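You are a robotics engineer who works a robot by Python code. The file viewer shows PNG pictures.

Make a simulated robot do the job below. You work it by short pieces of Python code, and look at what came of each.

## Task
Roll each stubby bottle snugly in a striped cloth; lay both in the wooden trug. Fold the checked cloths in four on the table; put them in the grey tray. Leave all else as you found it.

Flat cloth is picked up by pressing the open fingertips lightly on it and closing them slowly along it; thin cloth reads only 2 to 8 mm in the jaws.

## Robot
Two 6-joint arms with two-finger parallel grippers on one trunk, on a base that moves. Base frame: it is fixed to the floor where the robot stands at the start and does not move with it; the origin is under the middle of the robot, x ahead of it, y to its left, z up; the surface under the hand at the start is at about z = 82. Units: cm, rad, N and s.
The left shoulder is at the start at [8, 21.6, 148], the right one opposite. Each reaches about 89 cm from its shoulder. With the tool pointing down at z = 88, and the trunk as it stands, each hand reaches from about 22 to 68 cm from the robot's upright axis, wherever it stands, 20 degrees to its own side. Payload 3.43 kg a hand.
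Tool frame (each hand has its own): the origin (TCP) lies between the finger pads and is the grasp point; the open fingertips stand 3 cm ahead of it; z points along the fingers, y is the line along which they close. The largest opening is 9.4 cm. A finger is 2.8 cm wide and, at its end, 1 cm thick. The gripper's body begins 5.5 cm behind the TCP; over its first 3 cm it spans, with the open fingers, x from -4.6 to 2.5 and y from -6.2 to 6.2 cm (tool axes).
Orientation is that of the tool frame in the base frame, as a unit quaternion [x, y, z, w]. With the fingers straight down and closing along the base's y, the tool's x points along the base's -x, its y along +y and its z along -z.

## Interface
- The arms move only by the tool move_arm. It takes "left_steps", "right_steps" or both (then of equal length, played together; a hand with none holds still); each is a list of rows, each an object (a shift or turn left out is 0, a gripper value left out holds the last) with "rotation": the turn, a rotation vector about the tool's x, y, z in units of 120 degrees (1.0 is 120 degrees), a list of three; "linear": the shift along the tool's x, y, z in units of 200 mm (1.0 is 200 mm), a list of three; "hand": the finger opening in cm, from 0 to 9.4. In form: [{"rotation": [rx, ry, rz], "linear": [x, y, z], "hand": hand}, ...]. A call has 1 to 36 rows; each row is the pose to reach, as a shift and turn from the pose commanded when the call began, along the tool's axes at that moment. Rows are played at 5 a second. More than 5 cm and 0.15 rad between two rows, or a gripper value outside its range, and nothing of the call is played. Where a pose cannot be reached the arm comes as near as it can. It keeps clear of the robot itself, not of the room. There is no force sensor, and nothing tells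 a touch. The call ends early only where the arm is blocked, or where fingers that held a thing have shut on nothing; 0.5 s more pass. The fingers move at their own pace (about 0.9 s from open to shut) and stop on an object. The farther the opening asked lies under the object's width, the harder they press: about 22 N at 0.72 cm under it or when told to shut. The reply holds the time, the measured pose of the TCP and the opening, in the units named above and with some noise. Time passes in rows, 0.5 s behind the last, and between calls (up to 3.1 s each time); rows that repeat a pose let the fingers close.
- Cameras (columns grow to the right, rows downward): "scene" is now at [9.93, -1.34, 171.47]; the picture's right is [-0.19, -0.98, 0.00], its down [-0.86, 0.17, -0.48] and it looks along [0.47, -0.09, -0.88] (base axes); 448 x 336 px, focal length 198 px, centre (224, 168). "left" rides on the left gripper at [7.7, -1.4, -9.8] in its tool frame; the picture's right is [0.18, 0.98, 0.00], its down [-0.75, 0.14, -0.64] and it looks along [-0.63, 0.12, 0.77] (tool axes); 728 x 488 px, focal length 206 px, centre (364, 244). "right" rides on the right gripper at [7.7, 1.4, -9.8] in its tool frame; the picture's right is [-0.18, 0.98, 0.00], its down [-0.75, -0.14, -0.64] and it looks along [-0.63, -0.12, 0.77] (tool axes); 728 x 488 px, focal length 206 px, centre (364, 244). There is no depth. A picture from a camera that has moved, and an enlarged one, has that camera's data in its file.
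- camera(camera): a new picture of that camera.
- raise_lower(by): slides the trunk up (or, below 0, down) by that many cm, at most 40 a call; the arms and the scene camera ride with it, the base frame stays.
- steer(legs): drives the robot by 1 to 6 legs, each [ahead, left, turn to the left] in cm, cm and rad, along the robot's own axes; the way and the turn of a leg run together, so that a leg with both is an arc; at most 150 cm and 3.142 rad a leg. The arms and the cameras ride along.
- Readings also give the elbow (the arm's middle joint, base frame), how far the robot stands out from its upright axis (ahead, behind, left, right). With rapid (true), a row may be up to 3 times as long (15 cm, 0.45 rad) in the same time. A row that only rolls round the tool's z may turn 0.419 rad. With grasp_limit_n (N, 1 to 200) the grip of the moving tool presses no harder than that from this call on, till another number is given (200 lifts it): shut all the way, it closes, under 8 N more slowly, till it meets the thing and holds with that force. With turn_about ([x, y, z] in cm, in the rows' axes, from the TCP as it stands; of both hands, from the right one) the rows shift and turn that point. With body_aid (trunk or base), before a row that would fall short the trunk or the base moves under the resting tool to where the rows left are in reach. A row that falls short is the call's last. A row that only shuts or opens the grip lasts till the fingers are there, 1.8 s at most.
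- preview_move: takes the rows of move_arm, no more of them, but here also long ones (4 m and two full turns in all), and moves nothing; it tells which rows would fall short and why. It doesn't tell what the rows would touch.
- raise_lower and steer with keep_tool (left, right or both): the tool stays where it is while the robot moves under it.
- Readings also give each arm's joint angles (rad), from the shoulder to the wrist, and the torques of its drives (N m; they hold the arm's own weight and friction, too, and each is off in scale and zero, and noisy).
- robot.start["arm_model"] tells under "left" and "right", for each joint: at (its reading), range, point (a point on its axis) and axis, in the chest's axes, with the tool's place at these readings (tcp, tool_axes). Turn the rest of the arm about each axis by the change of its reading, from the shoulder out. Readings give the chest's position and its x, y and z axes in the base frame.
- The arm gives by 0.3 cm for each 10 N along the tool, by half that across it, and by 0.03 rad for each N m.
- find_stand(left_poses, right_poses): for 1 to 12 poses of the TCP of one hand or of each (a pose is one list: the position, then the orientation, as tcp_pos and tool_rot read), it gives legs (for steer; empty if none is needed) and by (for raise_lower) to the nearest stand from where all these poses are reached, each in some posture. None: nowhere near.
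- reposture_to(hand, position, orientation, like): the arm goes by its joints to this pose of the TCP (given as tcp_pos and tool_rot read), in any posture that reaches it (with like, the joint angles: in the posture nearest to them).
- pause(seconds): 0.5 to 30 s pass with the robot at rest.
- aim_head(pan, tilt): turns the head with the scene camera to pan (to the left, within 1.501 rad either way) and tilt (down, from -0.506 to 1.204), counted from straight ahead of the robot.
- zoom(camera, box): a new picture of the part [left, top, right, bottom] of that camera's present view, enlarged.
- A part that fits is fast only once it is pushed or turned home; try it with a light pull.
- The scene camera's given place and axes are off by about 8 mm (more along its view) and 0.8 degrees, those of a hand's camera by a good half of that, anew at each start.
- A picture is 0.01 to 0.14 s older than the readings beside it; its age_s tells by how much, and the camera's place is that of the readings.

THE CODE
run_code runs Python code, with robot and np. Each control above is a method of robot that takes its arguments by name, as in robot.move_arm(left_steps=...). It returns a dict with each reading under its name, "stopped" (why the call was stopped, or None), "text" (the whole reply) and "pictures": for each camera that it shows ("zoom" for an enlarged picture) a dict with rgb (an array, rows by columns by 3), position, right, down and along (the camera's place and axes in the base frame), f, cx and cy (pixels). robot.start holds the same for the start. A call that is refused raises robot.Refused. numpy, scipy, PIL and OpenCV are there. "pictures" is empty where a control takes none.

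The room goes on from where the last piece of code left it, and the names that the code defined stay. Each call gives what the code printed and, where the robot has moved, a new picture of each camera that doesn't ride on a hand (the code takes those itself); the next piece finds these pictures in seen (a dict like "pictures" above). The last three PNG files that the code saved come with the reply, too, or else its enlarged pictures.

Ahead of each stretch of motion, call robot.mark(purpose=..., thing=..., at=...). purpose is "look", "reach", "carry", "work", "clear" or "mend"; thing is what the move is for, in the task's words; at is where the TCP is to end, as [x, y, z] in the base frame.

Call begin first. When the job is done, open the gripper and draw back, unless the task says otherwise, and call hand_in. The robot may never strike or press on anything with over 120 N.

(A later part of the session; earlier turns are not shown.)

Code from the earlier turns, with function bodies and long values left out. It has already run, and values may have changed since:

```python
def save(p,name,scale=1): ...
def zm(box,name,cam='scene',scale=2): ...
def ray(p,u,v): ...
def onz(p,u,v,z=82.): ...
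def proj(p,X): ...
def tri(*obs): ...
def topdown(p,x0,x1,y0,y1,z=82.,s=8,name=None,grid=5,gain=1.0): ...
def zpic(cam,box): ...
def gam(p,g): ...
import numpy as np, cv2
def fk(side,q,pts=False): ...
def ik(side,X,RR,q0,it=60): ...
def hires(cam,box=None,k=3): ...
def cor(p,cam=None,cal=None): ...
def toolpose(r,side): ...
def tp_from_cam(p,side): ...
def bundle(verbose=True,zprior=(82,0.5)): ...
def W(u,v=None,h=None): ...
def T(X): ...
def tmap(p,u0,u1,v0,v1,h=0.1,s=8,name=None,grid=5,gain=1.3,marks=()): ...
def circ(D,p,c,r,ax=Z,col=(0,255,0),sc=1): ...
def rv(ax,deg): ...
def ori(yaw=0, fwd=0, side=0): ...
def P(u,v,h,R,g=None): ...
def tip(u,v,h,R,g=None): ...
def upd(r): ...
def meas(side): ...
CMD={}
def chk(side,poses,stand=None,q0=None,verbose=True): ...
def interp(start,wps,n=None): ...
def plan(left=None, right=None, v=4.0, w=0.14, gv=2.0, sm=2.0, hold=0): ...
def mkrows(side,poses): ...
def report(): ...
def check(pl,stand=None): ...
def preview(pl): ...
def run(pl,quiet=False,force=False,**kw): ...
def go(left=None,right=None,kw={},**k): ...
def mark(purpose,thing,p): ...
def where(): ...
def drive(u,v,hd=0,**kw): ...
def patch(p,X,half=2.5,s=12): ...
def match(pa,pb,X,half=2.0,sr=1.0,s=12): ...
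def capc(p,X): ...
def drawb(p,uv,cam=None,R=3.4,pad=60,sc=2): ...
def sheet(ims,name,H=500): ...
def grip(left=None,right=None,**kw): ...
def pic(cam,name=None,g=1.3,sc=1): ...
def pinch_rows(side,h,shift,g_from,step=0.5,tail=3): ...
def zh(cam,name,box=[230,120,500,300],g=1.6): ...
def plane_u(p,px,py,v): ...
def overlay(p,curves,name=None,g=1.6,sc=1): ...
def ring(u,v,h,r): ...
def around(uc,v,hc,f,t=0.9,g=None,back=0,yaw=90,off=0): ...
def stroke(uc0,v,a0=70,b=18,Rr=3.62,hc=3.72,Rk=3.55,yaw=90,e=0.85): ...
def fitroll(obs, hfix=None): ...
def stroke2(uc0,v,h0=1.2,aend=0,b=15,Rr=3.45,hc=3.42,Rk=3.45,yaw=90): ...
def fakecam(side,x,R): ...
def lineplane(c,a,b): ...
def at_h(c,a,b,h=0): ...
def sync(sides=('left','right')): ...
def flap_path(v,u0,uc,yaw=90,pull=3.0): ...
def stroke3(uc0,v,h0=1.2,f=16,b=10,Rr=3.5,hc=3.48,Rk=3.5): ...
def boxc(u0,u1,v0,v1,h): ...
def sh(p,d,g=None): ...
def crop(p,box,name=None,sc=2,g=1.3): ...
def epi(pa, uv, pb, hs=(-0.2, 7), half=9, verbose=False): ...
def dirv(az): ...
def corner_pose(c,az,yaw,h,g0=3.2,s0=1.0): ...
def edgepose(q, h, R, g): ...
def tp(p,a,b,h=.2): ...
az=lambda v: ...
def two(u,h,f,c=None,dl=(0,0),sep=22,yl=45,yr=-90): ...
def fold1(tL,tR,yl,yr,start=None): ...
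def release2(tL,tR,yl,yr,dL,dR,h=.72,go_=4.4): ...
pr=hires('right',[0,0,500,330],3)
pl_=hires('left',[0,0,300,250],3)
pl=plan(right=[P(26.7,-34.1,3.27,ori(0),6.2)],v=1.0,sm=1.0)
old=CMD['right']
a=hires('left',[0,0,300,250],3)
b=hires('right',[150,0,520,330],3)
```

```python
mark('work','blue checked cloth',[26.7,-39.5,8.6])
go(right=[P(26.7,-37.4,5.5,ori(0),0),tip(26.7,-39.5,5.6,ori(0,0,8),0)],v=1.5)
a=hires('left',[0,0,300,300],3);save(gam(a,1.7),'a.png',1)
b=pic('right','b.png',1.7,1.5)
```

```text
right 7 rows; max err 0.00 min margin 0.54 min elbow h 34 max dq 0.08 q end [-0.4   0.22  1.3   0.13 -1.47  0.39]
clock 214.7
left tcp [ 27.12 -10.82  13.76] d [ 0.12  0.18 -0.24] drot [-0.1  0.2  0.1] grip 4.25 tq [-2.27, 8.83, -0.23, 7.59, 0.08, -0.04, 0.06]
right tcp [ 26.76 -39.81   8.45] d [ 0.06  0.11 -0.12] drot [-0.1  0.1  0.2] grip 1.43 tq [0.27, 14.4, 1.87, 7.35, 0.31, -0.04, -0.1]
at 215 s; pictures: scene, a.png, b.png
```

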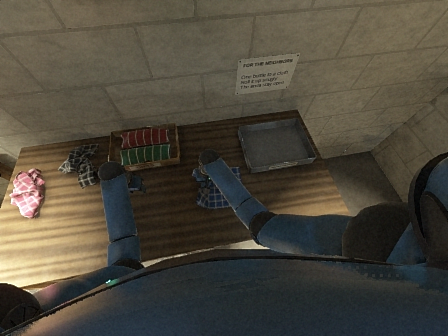

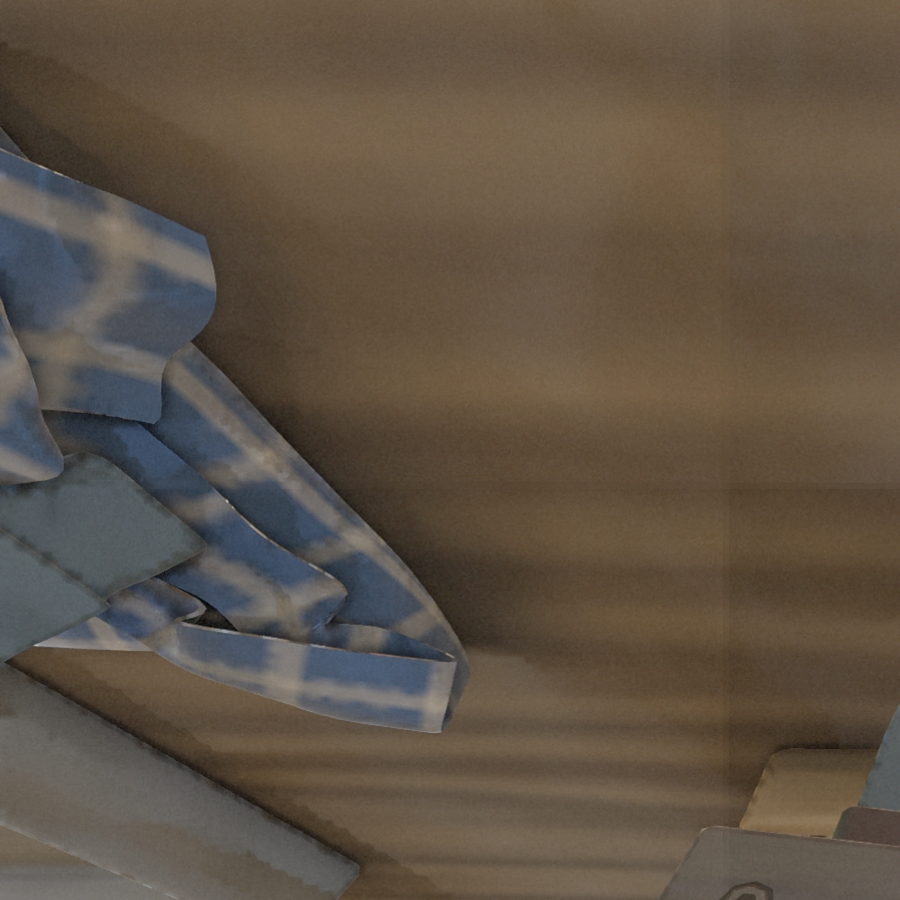

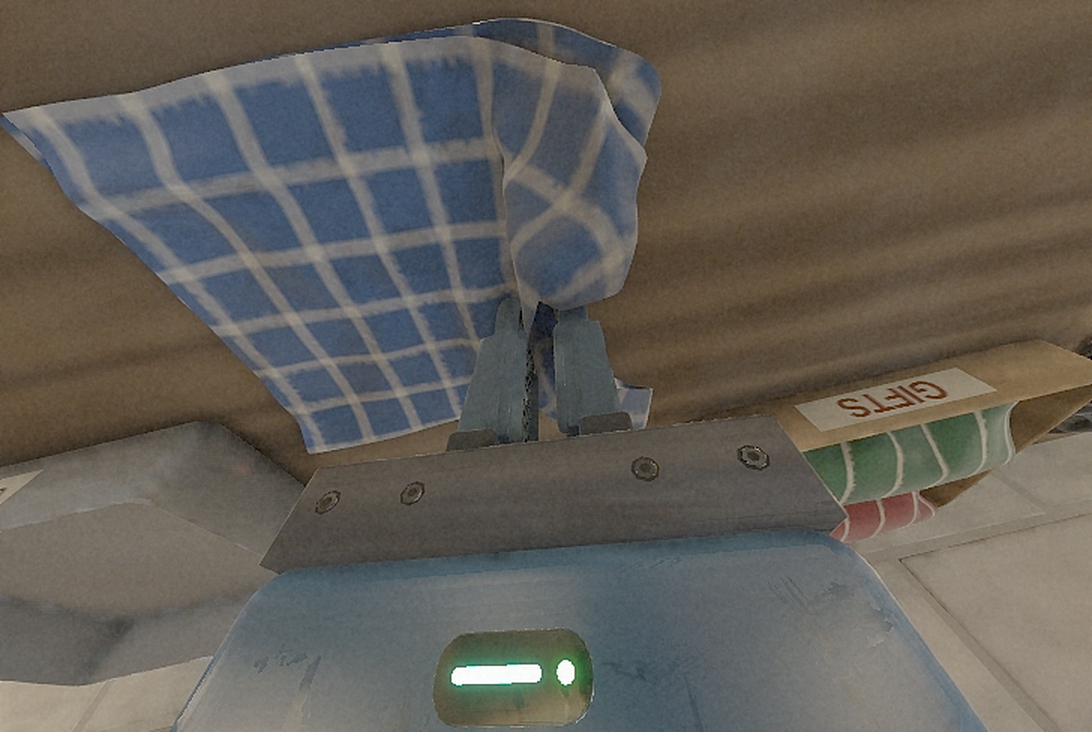

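```python
A1=hires('left',[0,0,260,260],3);save(gam(A1,1.7),'a.png',1)
B1=hires('right',[250,0,520,310],3);save(gam(B1,1.7),'b.png',1)
C1=hires('scene',[170,140,260,230],6);save(gam(C1,1.7),'c.png',1.6)
```

```text
at 215 s; pictures: a.png, b.png, c.png
```

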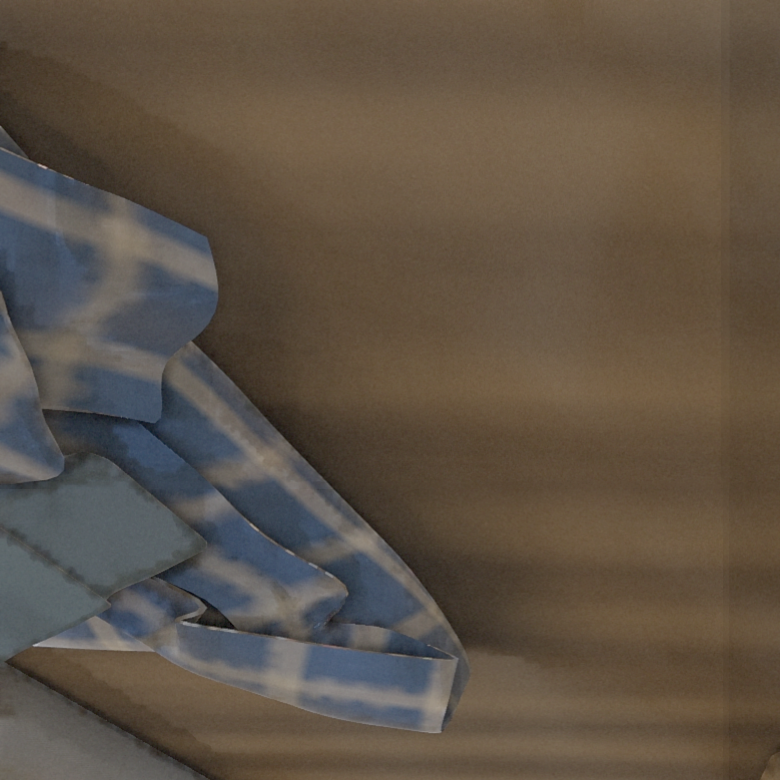

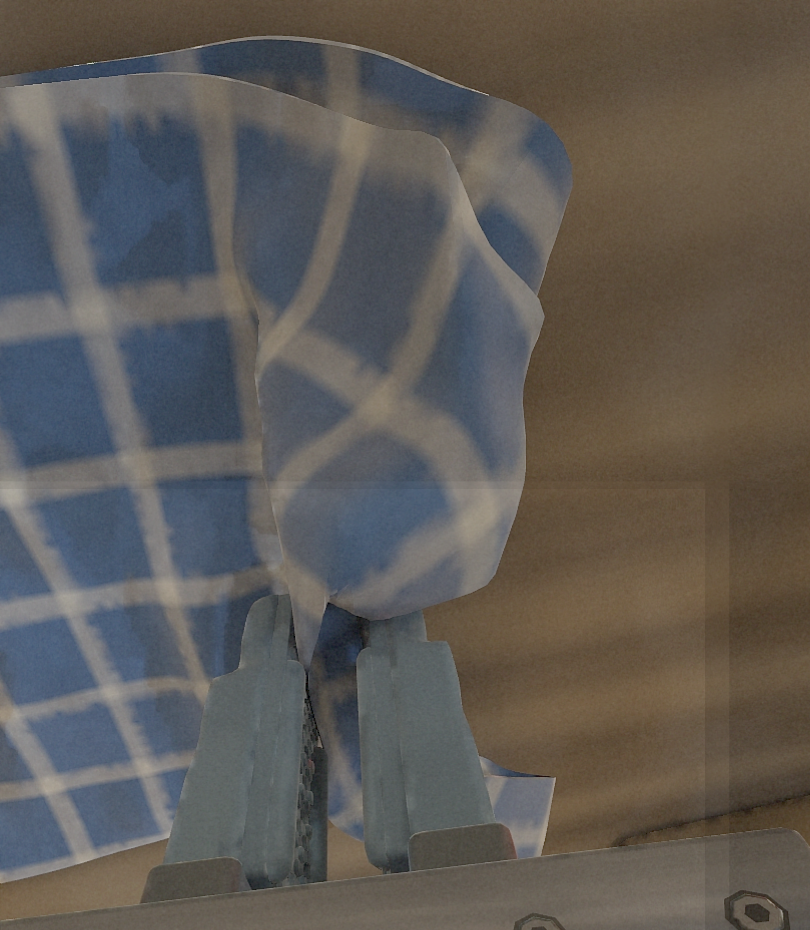

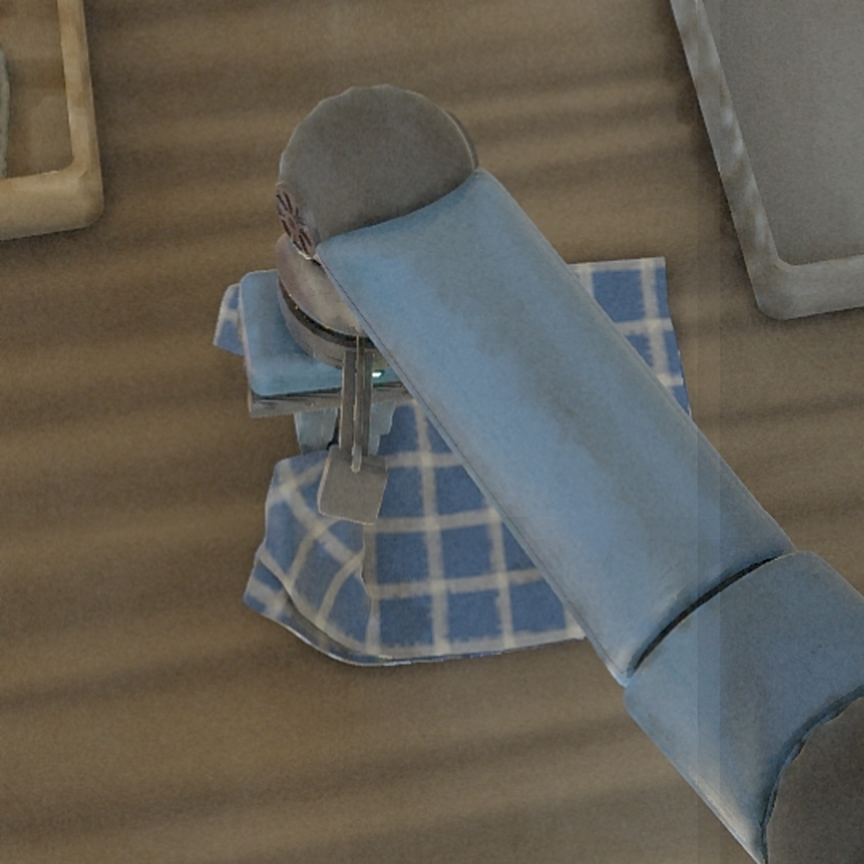

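```python
def t3(*o):
    X,e=tri(*[(cor(p),x,y) for p,x,y in o]);return T(X).round(1),e
print('near corner',t3((A1,206,236),(C1,245/1.6,600/1.6)),t3((A1,206,236),(B1,571,170)),t3((C1,245/1.6,600/1.6),(B1,571,170)))
print('spine corner',t3((A1,455,658),(C1,215/1.6,345/1.6)),t3((A1,455,658),(B1,555,777)))
print('top bump',t3((A1,63,470),(B1,495,575)))
def rayline(p,x,y,hs=np.linspace(0,8,9)): return [tp(p,x,y,h) for h in hs]
overlay(B1,[rayline(A1,206,236),rayline(A1,160,420),rayline(A1,63,470),rayline(A1,217,300)]+[[q] for q in rayline(A1,206,236)],'a.png',1.7)
overlay(C1,[rayline(A1,206,236),rayline(A1,160,420),rayline(A1,63,470),rayline(A1,217,300),rayline(A1,455,658)]+[[q] for q in rayline(A1,206,236)],'b.png',1.7,1.6)
print(np.array(rayline(A1,206,236)).round(1))
```

```text
near corner (array([ 21.1, -34. ,   2. ]), [0.41, 0.41]) (array([ 20.5, -33.2,   2.9]), [0.89, 0.89]) (array([ 19.6, -34.1,   4.9]), [0.06, 0.06])
spine corner (array([ 33.1, -34.3,   5.3]), [0.06, 0.06]) (array([ 33. , -34.1,   5.4]), [0.03, 0.03])
top bump (array([ 25.1, -36.4,   7.4]), [0.08, 0.08])
[[ 21.9 -36.4   0. ]
 [ 21.7 -35.3   1. ]
 [ 21.5 -34.2   2. ]
 [ 21.3 -33.    3. ]
 [ 21.2 -31.9   4. ]
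 [ 21.  -30.7   5. ]
 [ 20.8 -29.6   6. ]
 [ 20.6 -28.5   7. ]
 [ 20.5 -27.3   8. ]]
at 215 s; pictures: a.png, b.png
```

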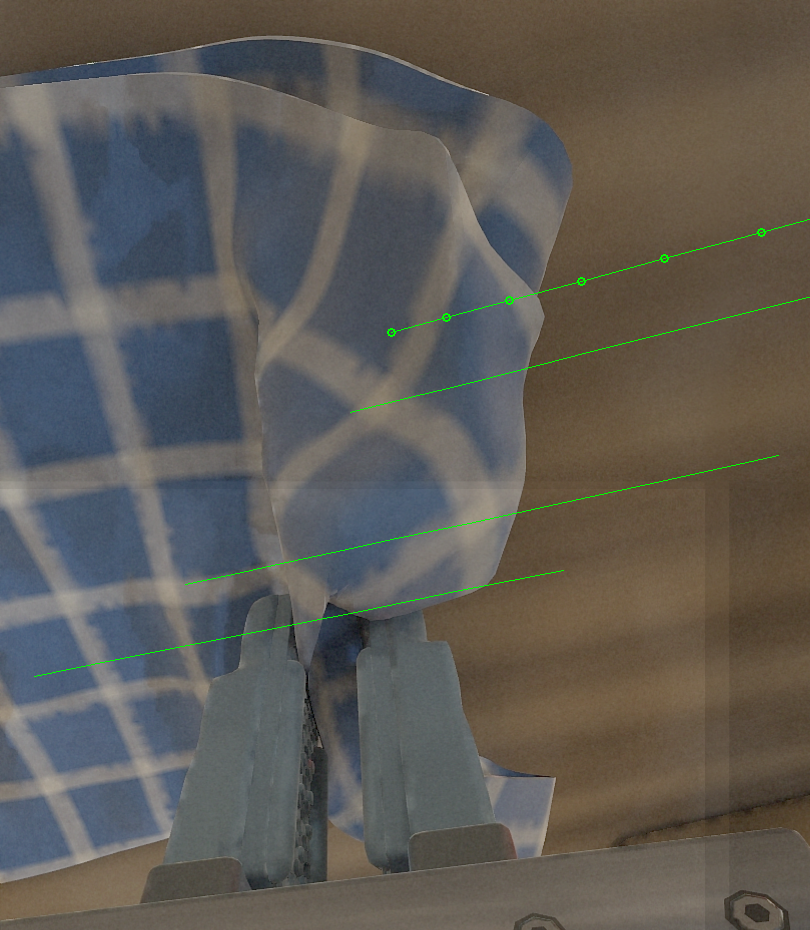

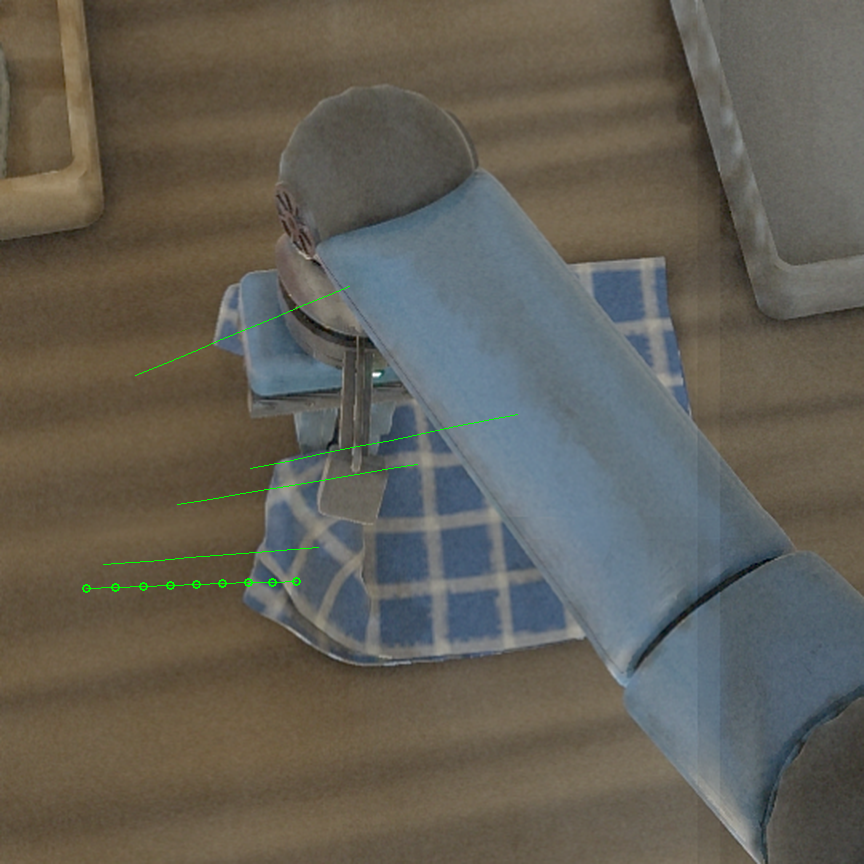

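```python
mark('mend','blue checked cloth',[26.7,-36,6])
go(right=[tip(26.7,-37.0,3.4,ori(0,0,16),0),tip(26.7,-36.6,1.6,ori(0,0,10),0),tip(26.7,-37.0,0.6,ori(0),0)],v=1.5)
b=pic('right','b.png',1.7,1.5)
a=hires('left',[0,0,300,260],3);save(gam(a,1.7),'a.png',1)
```

```text
right 7 rows; max err 0.00 min margin 0.55 min elbow h 34 max dq 0.09 q end [-0.52  0.35  0.96 -0.   -1.31  0.52]
clock 216.9
left tcp [ 27.1  -10.84  13.77] d [ 0.1   0.16 -0.23] drot [-0.2  0.1  0.1] grip 4.25 tq [-1.89, 8.53, -0.41, 7.5, 0.04, 0.06, 0.03]
right tcp [ 26.79 -36.86   3.5 ] d [ 0.09  0.14 -0.1 ] drot [-0.1 -0.1  0.1] grip 1.43 tq [0.04, 15.4, 1.85, 5.47, -0.27, -0.19, -0.02]
at 217 s; pictures: scene, b.png, a.png
```

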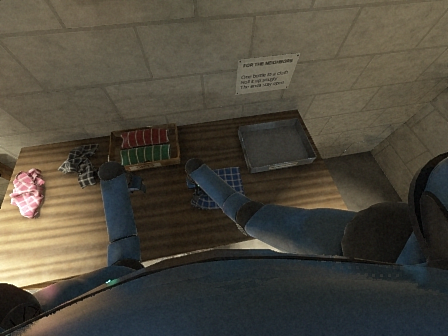

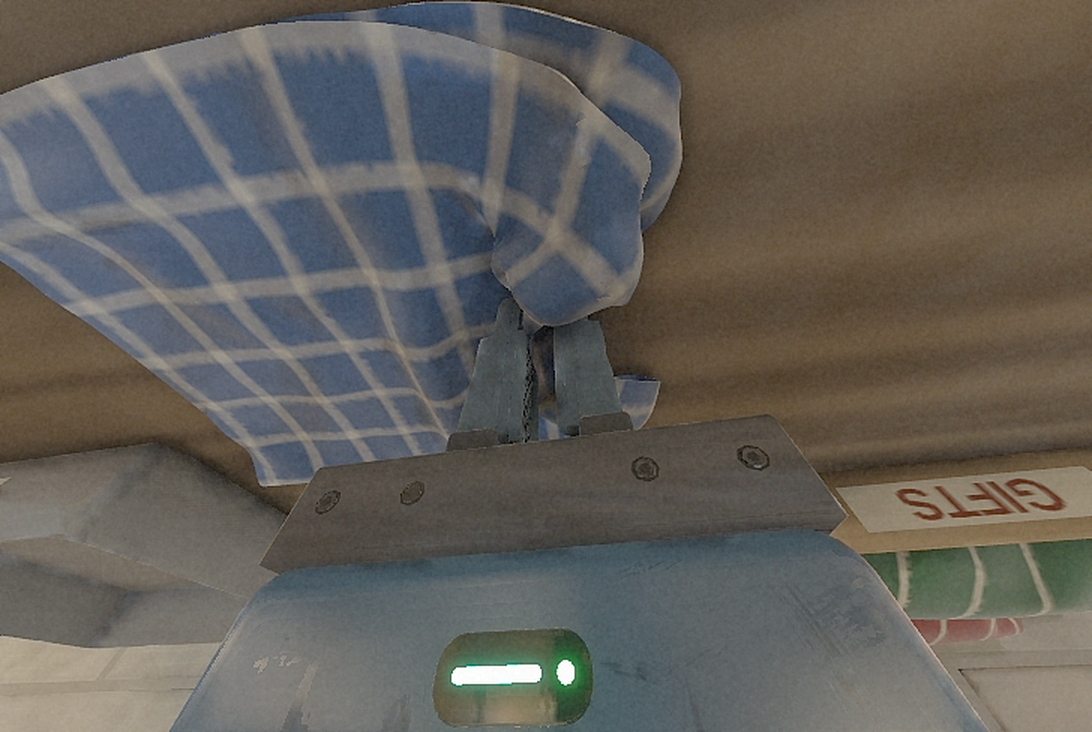

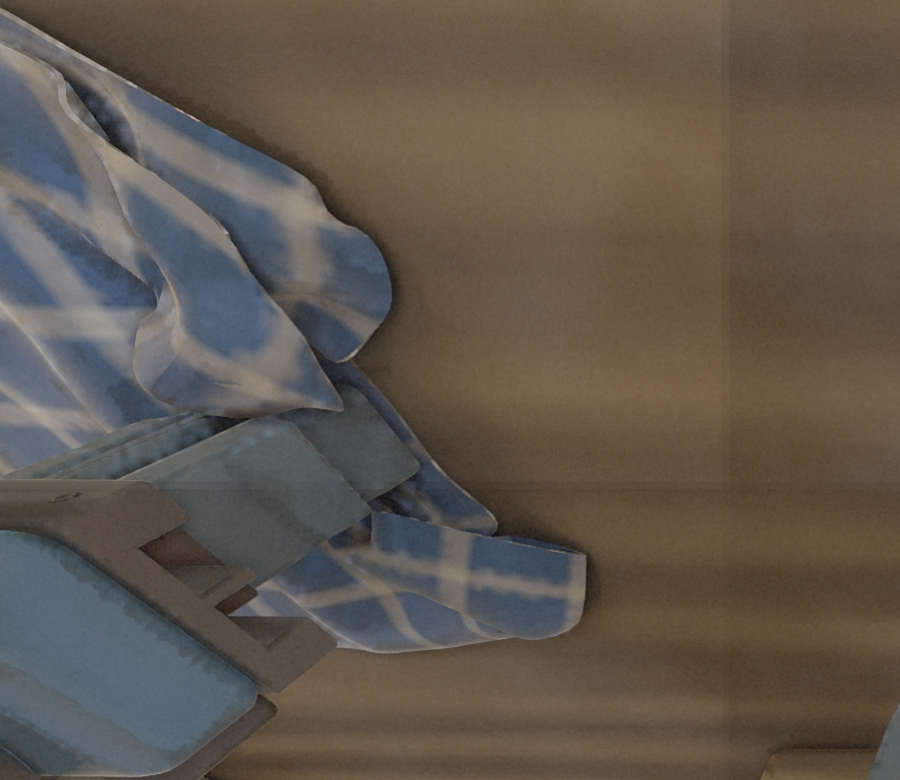

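```python
mark('mend','blue checked cloth',[26.7,-40.3,3.8])
go(right=[tip(26.7,-40.3,0.8,ori(0),0)],v=1.0)
b=pic('right','b.png',1.7,1.5)
a=hires('left',[0,0,300,260],3);save(gam(a,1.7),'a.png',1)
c=hires('scene',[170,140,260,230],6);save(gam(c,1.7),'c.png',1.6)
```

```text
right 6 rows; max err 0.01 min margin 0.66 min elbow h 35 max dq 0.02 q end [-0.45  0.29  1.06 -0.   -1.35  0.45]
clock 218.4
left tcp [ 27.11 -10.83  13.76] d [ 0.11  0.17 -0.24] drot [-0.2  0.1  0.1] grip 4.25 tq [-1.8, 9.0, -0.68, 7.56, 0.03, 0.02, 0.06]
right tcp [ 26.75 -40.12   3.65] d [ 0.05  0.18 -0.15] drot [-0.1 -0.1  0.1] grip 1.43 tq [0.29, 14.52, 1.88, 6.68, -0.14, -0.18, -0.08]
at 218 s; pictures: scene, b.png, a.png, c.png
```

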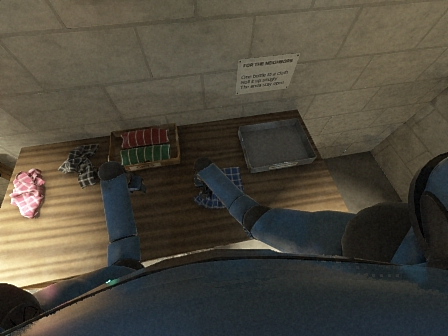

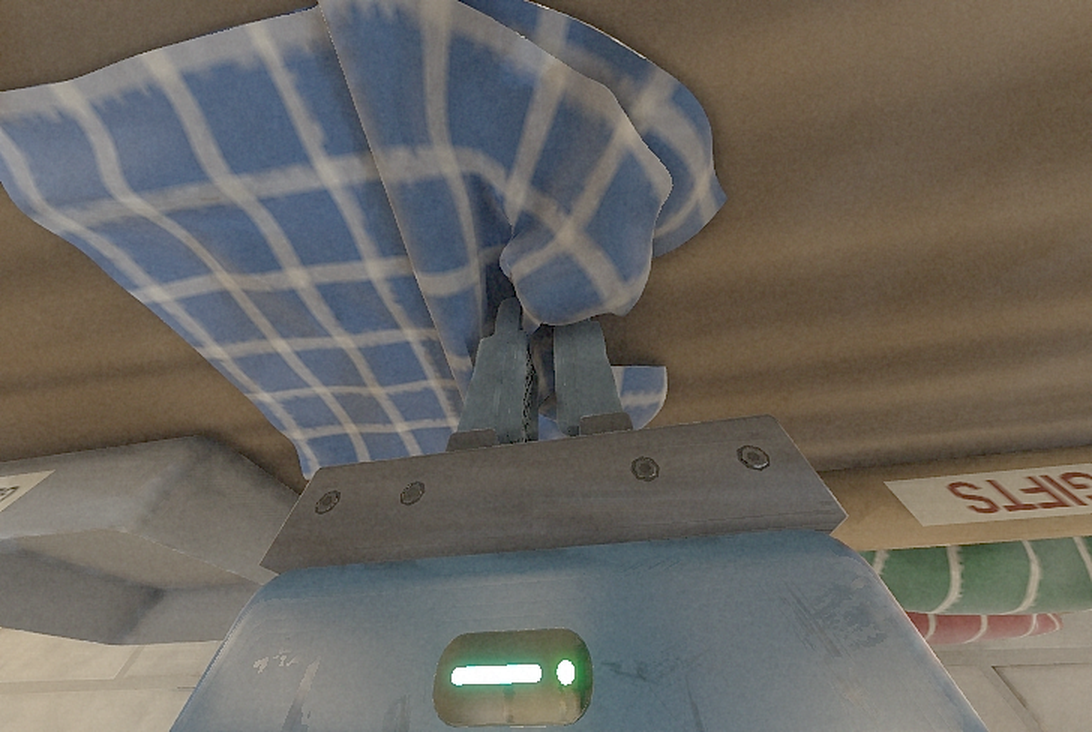

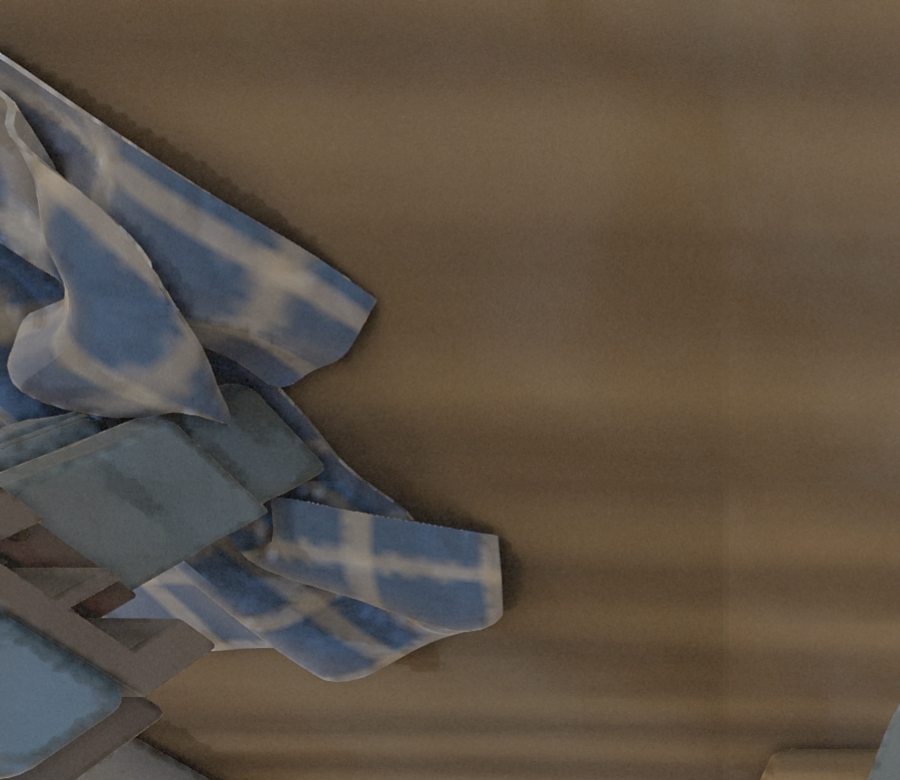

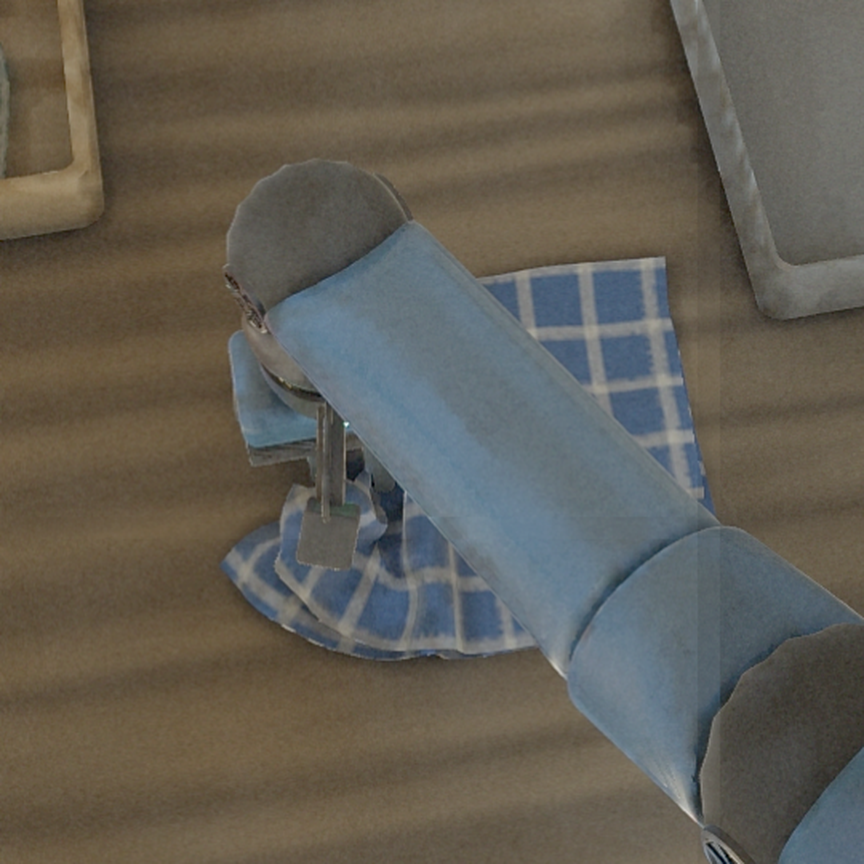

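```python
mark('mend','blue checked cloth',[26.7,-37.3,3.3])
R0=ori(0);rows=[(np.array([26.7,-40.3,3.5]),R0,0.0),(np.array([26.7,-40.3,3.28]),R0,1.5)]
gs=np.linspace(1.5,7.4,8)[1:]
prev=1.5
for g in list(gs)+[7.4]:
    gm=(prev+g)/2-0.3*(g-prev)
    rows.append((np.array([26.7,-40.3+(gm-1.5)/2,3.28]),R0,float(g)));prev=g
rows+= [(np.array([26.7,-37.3,4.3]),R0,7.4),(np.array([26.7,-37.5,6.2]),R0,7.4),(np.array([26.7,-38.3,8.0]),R0,7.6),(np.array([26.7,-39.3,8.8]),R0,7.8)]
run({'right':rows})
b=pic('right','b.png',1.7,1.5)
a=hires('left',[0,0,300,260],3);save(gam(a,1.7),'a.png',1)
tmap(hires('right',[0,0,520,330],3),12,42,-62,-24,0.6,24,'c.png',grid=2,gain=1.7);
```

```text
right 14 rows; max err 0.00 min margin 0.49 min elbow h 35 max dq 0.10 q end [-0.47  0.26  1.26 -0.   -1.52  0.47]
clock 222.2
left tcp [ 27.11 -10.82  13.77] d [ 0.11  0.18 -0.23] drot [-0.2  0.1  0.1] grip 4.25 tq [-2.15, 8.7, -0.46, 7.62, 0.07, 0.03, -0.01]
right tcp [ 26.75 -39.15   8.67] d [ 0.05  0.15 -0.13] drot [-0.1  0.1 -0. ] grip 7.85 tq [0.14, 16.01, 1.84, 6.71, -0.06, -0.16, -0.1]
at 222 s; pictures: scene, b.png, a.png, c.png
```

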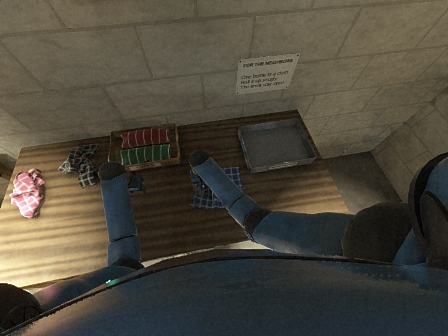

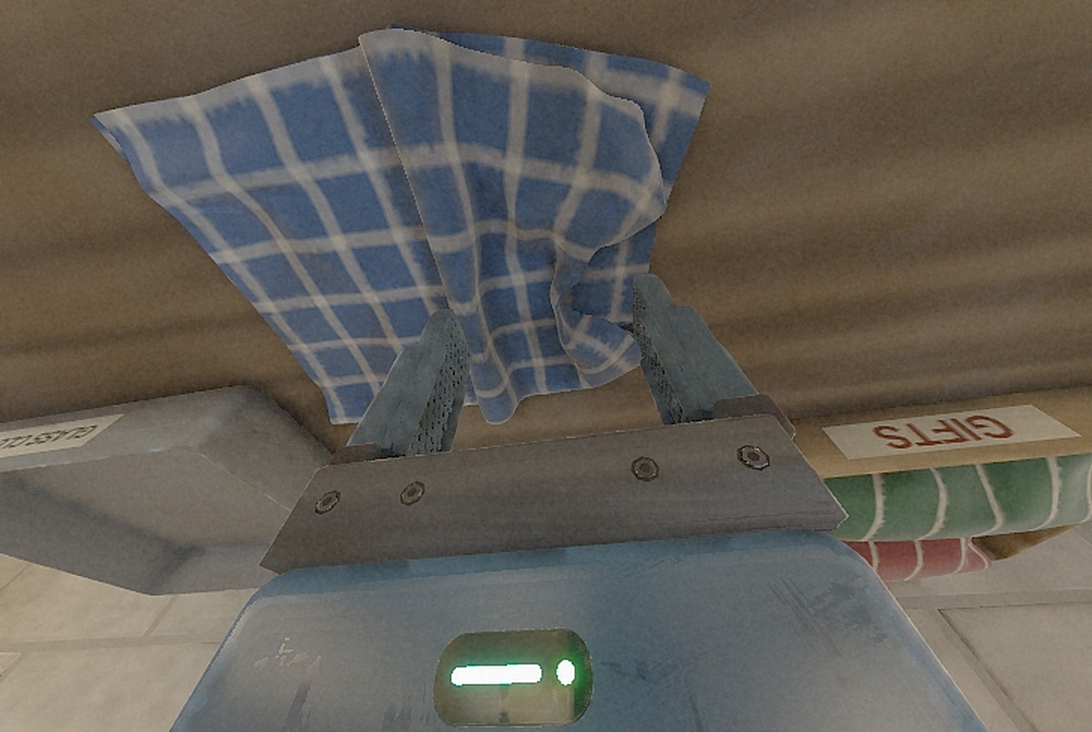

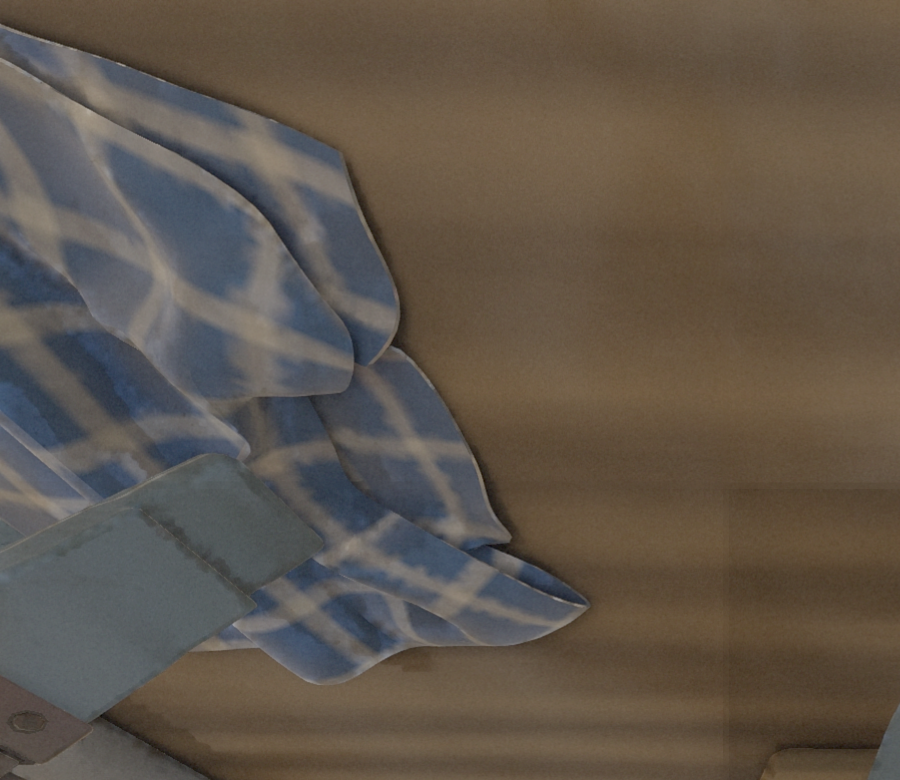

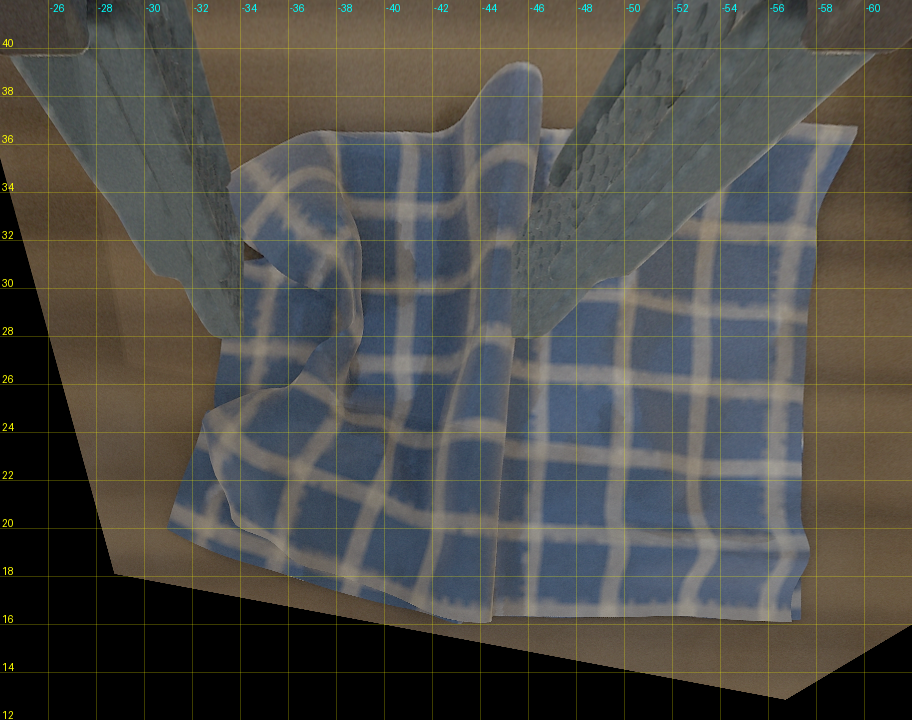

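```python
mark('reach','blue checked cloth',[26.5,-45.35,3.4])
Rb=ori(-3)
pl=plan(right=[tip(26.5,-45.3,4.6,Rb,5.8),tip(26.5,-45.35,0.35,Rb,5.5)],v=[2.5,1.6],sm=1.5)
old=CMD['right'];CMD['right']=pl['right'][-1]
pl['right']+=pinch_rows('right',3.33,[0,0,0],5.5,.7,tail=2)
CMD['right']=old
run(pl,grasp_limit_n=12)
b=pic('right','b.png',1.7,1.5)
c=hires('scene',[170,140,260,230],6);save(gam(c,1.7),'c.png',1.6)
```

```text
right 17 rows; max err 0.01 min margin 0.49 min elbow h 34 max dq 0.06 q end [-0.34  0.22  1.14  0.   -1.36  0.4 ]
clock 228.0
left tcp [ 27.08 -10.82  13.77] d [ 0.08  0.18 -0.23] drot [-0.2  0.1  0.1] grip 4.25 tq [-1.64, 8.82, -0.44, 7.58, 0.04, 0.03, -0.06]
right tcp [ 26.62 -45.07   3.46] d [0.12 0.28 0.13] drot [ 0.1 -0.2  0.2] grip 1.43 tq [0.27, 10.59, 1.8, 4.88, -0.25, -0.27, -0.06]
at 228 s; pictures: scene, b.png, c.png
```

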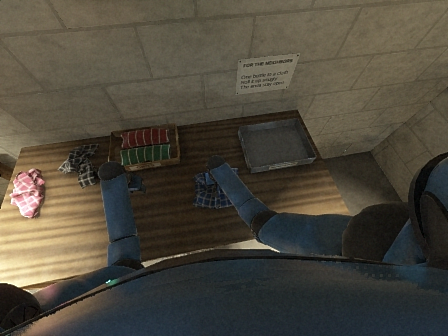

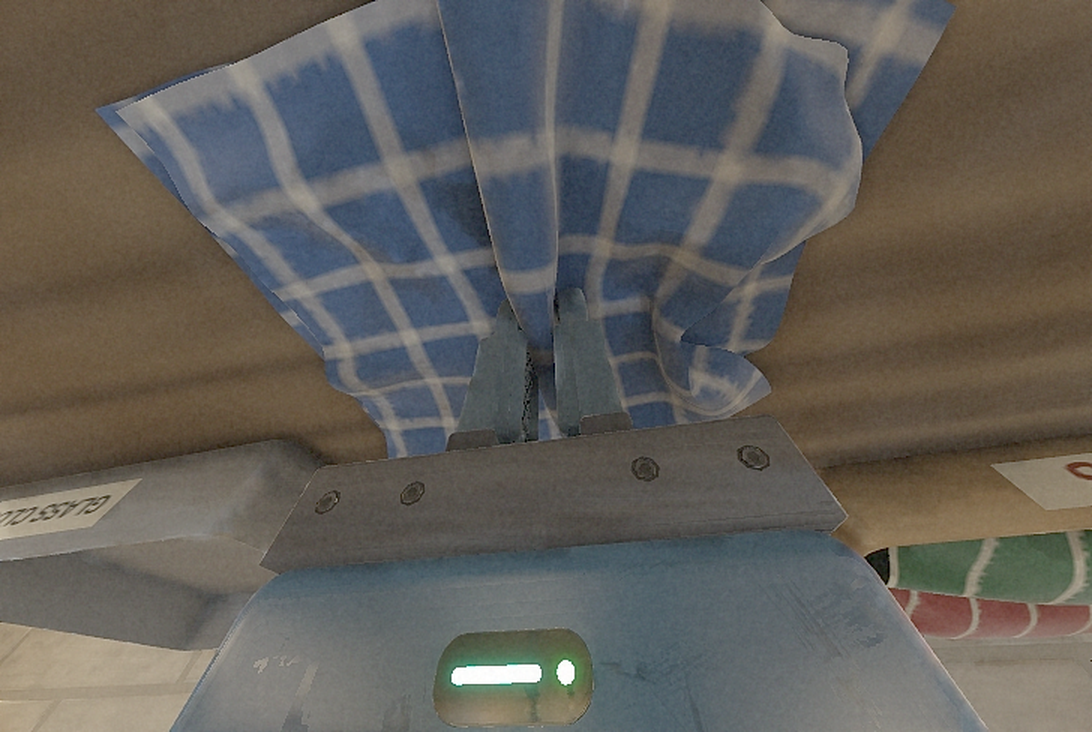

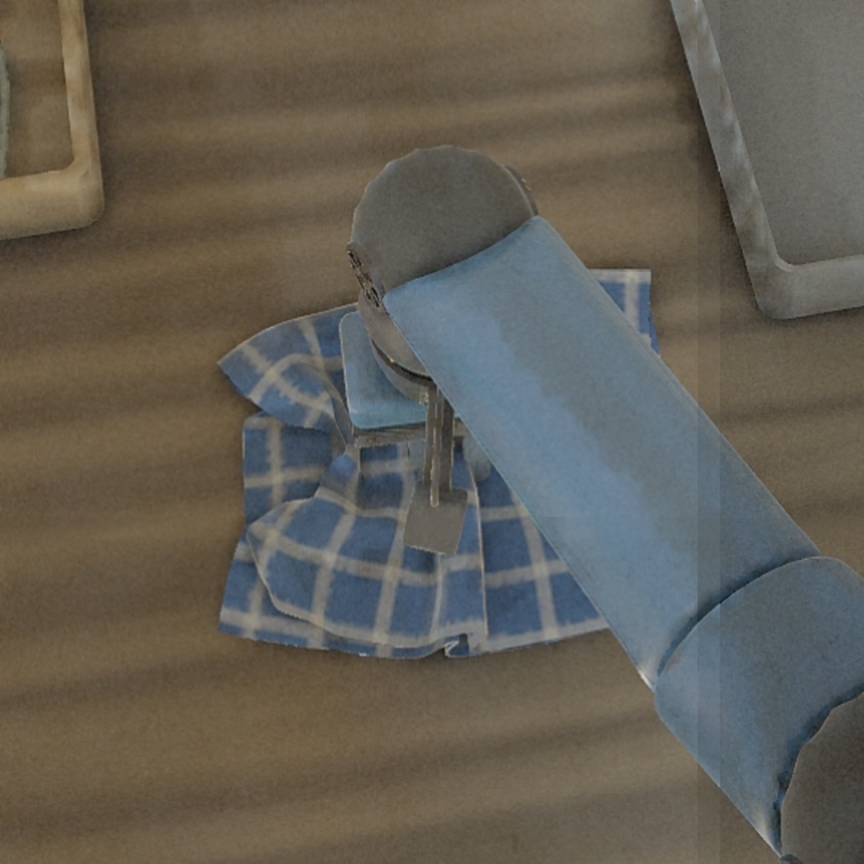

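```python
mark('work','blue checked cloth',[26.5,-39,14])
go(right=[tip(26.5,-44.5,5,Rb,0),tip(26.5,-41.5,9.5,ori(-1.5),0),tip(26.5,-38.5,11.5,ori(0),0)],v=2.2)
a=hires('left',[0,0,300,300],3);save(gam(a,1.7),'a.png',1)
b=pic('right','b.png',1.7,1.5)
c=hires('scene',[170,140,260,230],6);save(gam(c,1.7),'c.png',1.6)
```

```text
right 9 rows; max err 0.00 min margin 0.31 min elbow h 34 max dq 0.07 q end [-0.49  0.26  1.45  0.   -1.7   0.49]
clock 230.2
left tcp [ 27.12 -10.82  13.76] d [ 0.12  0.18 -0.24] drot [-0.1  0.2  0.1] grip 4.25 tq [-2.07, 8.87, -0.73, 7.67, 0.05, -0.01, -0.05]
right tcp [ 26.56 -38.33  14.42] d [ 0.06  0.17 -0.08] drot [0.  0.  0.1] grip 1.33 tq [0.02, 14.85, 1.93, 7.33, 0.08, -0.15, -0.08]
at 230 s; pictures: scene, a.png, b.png, c.png
```

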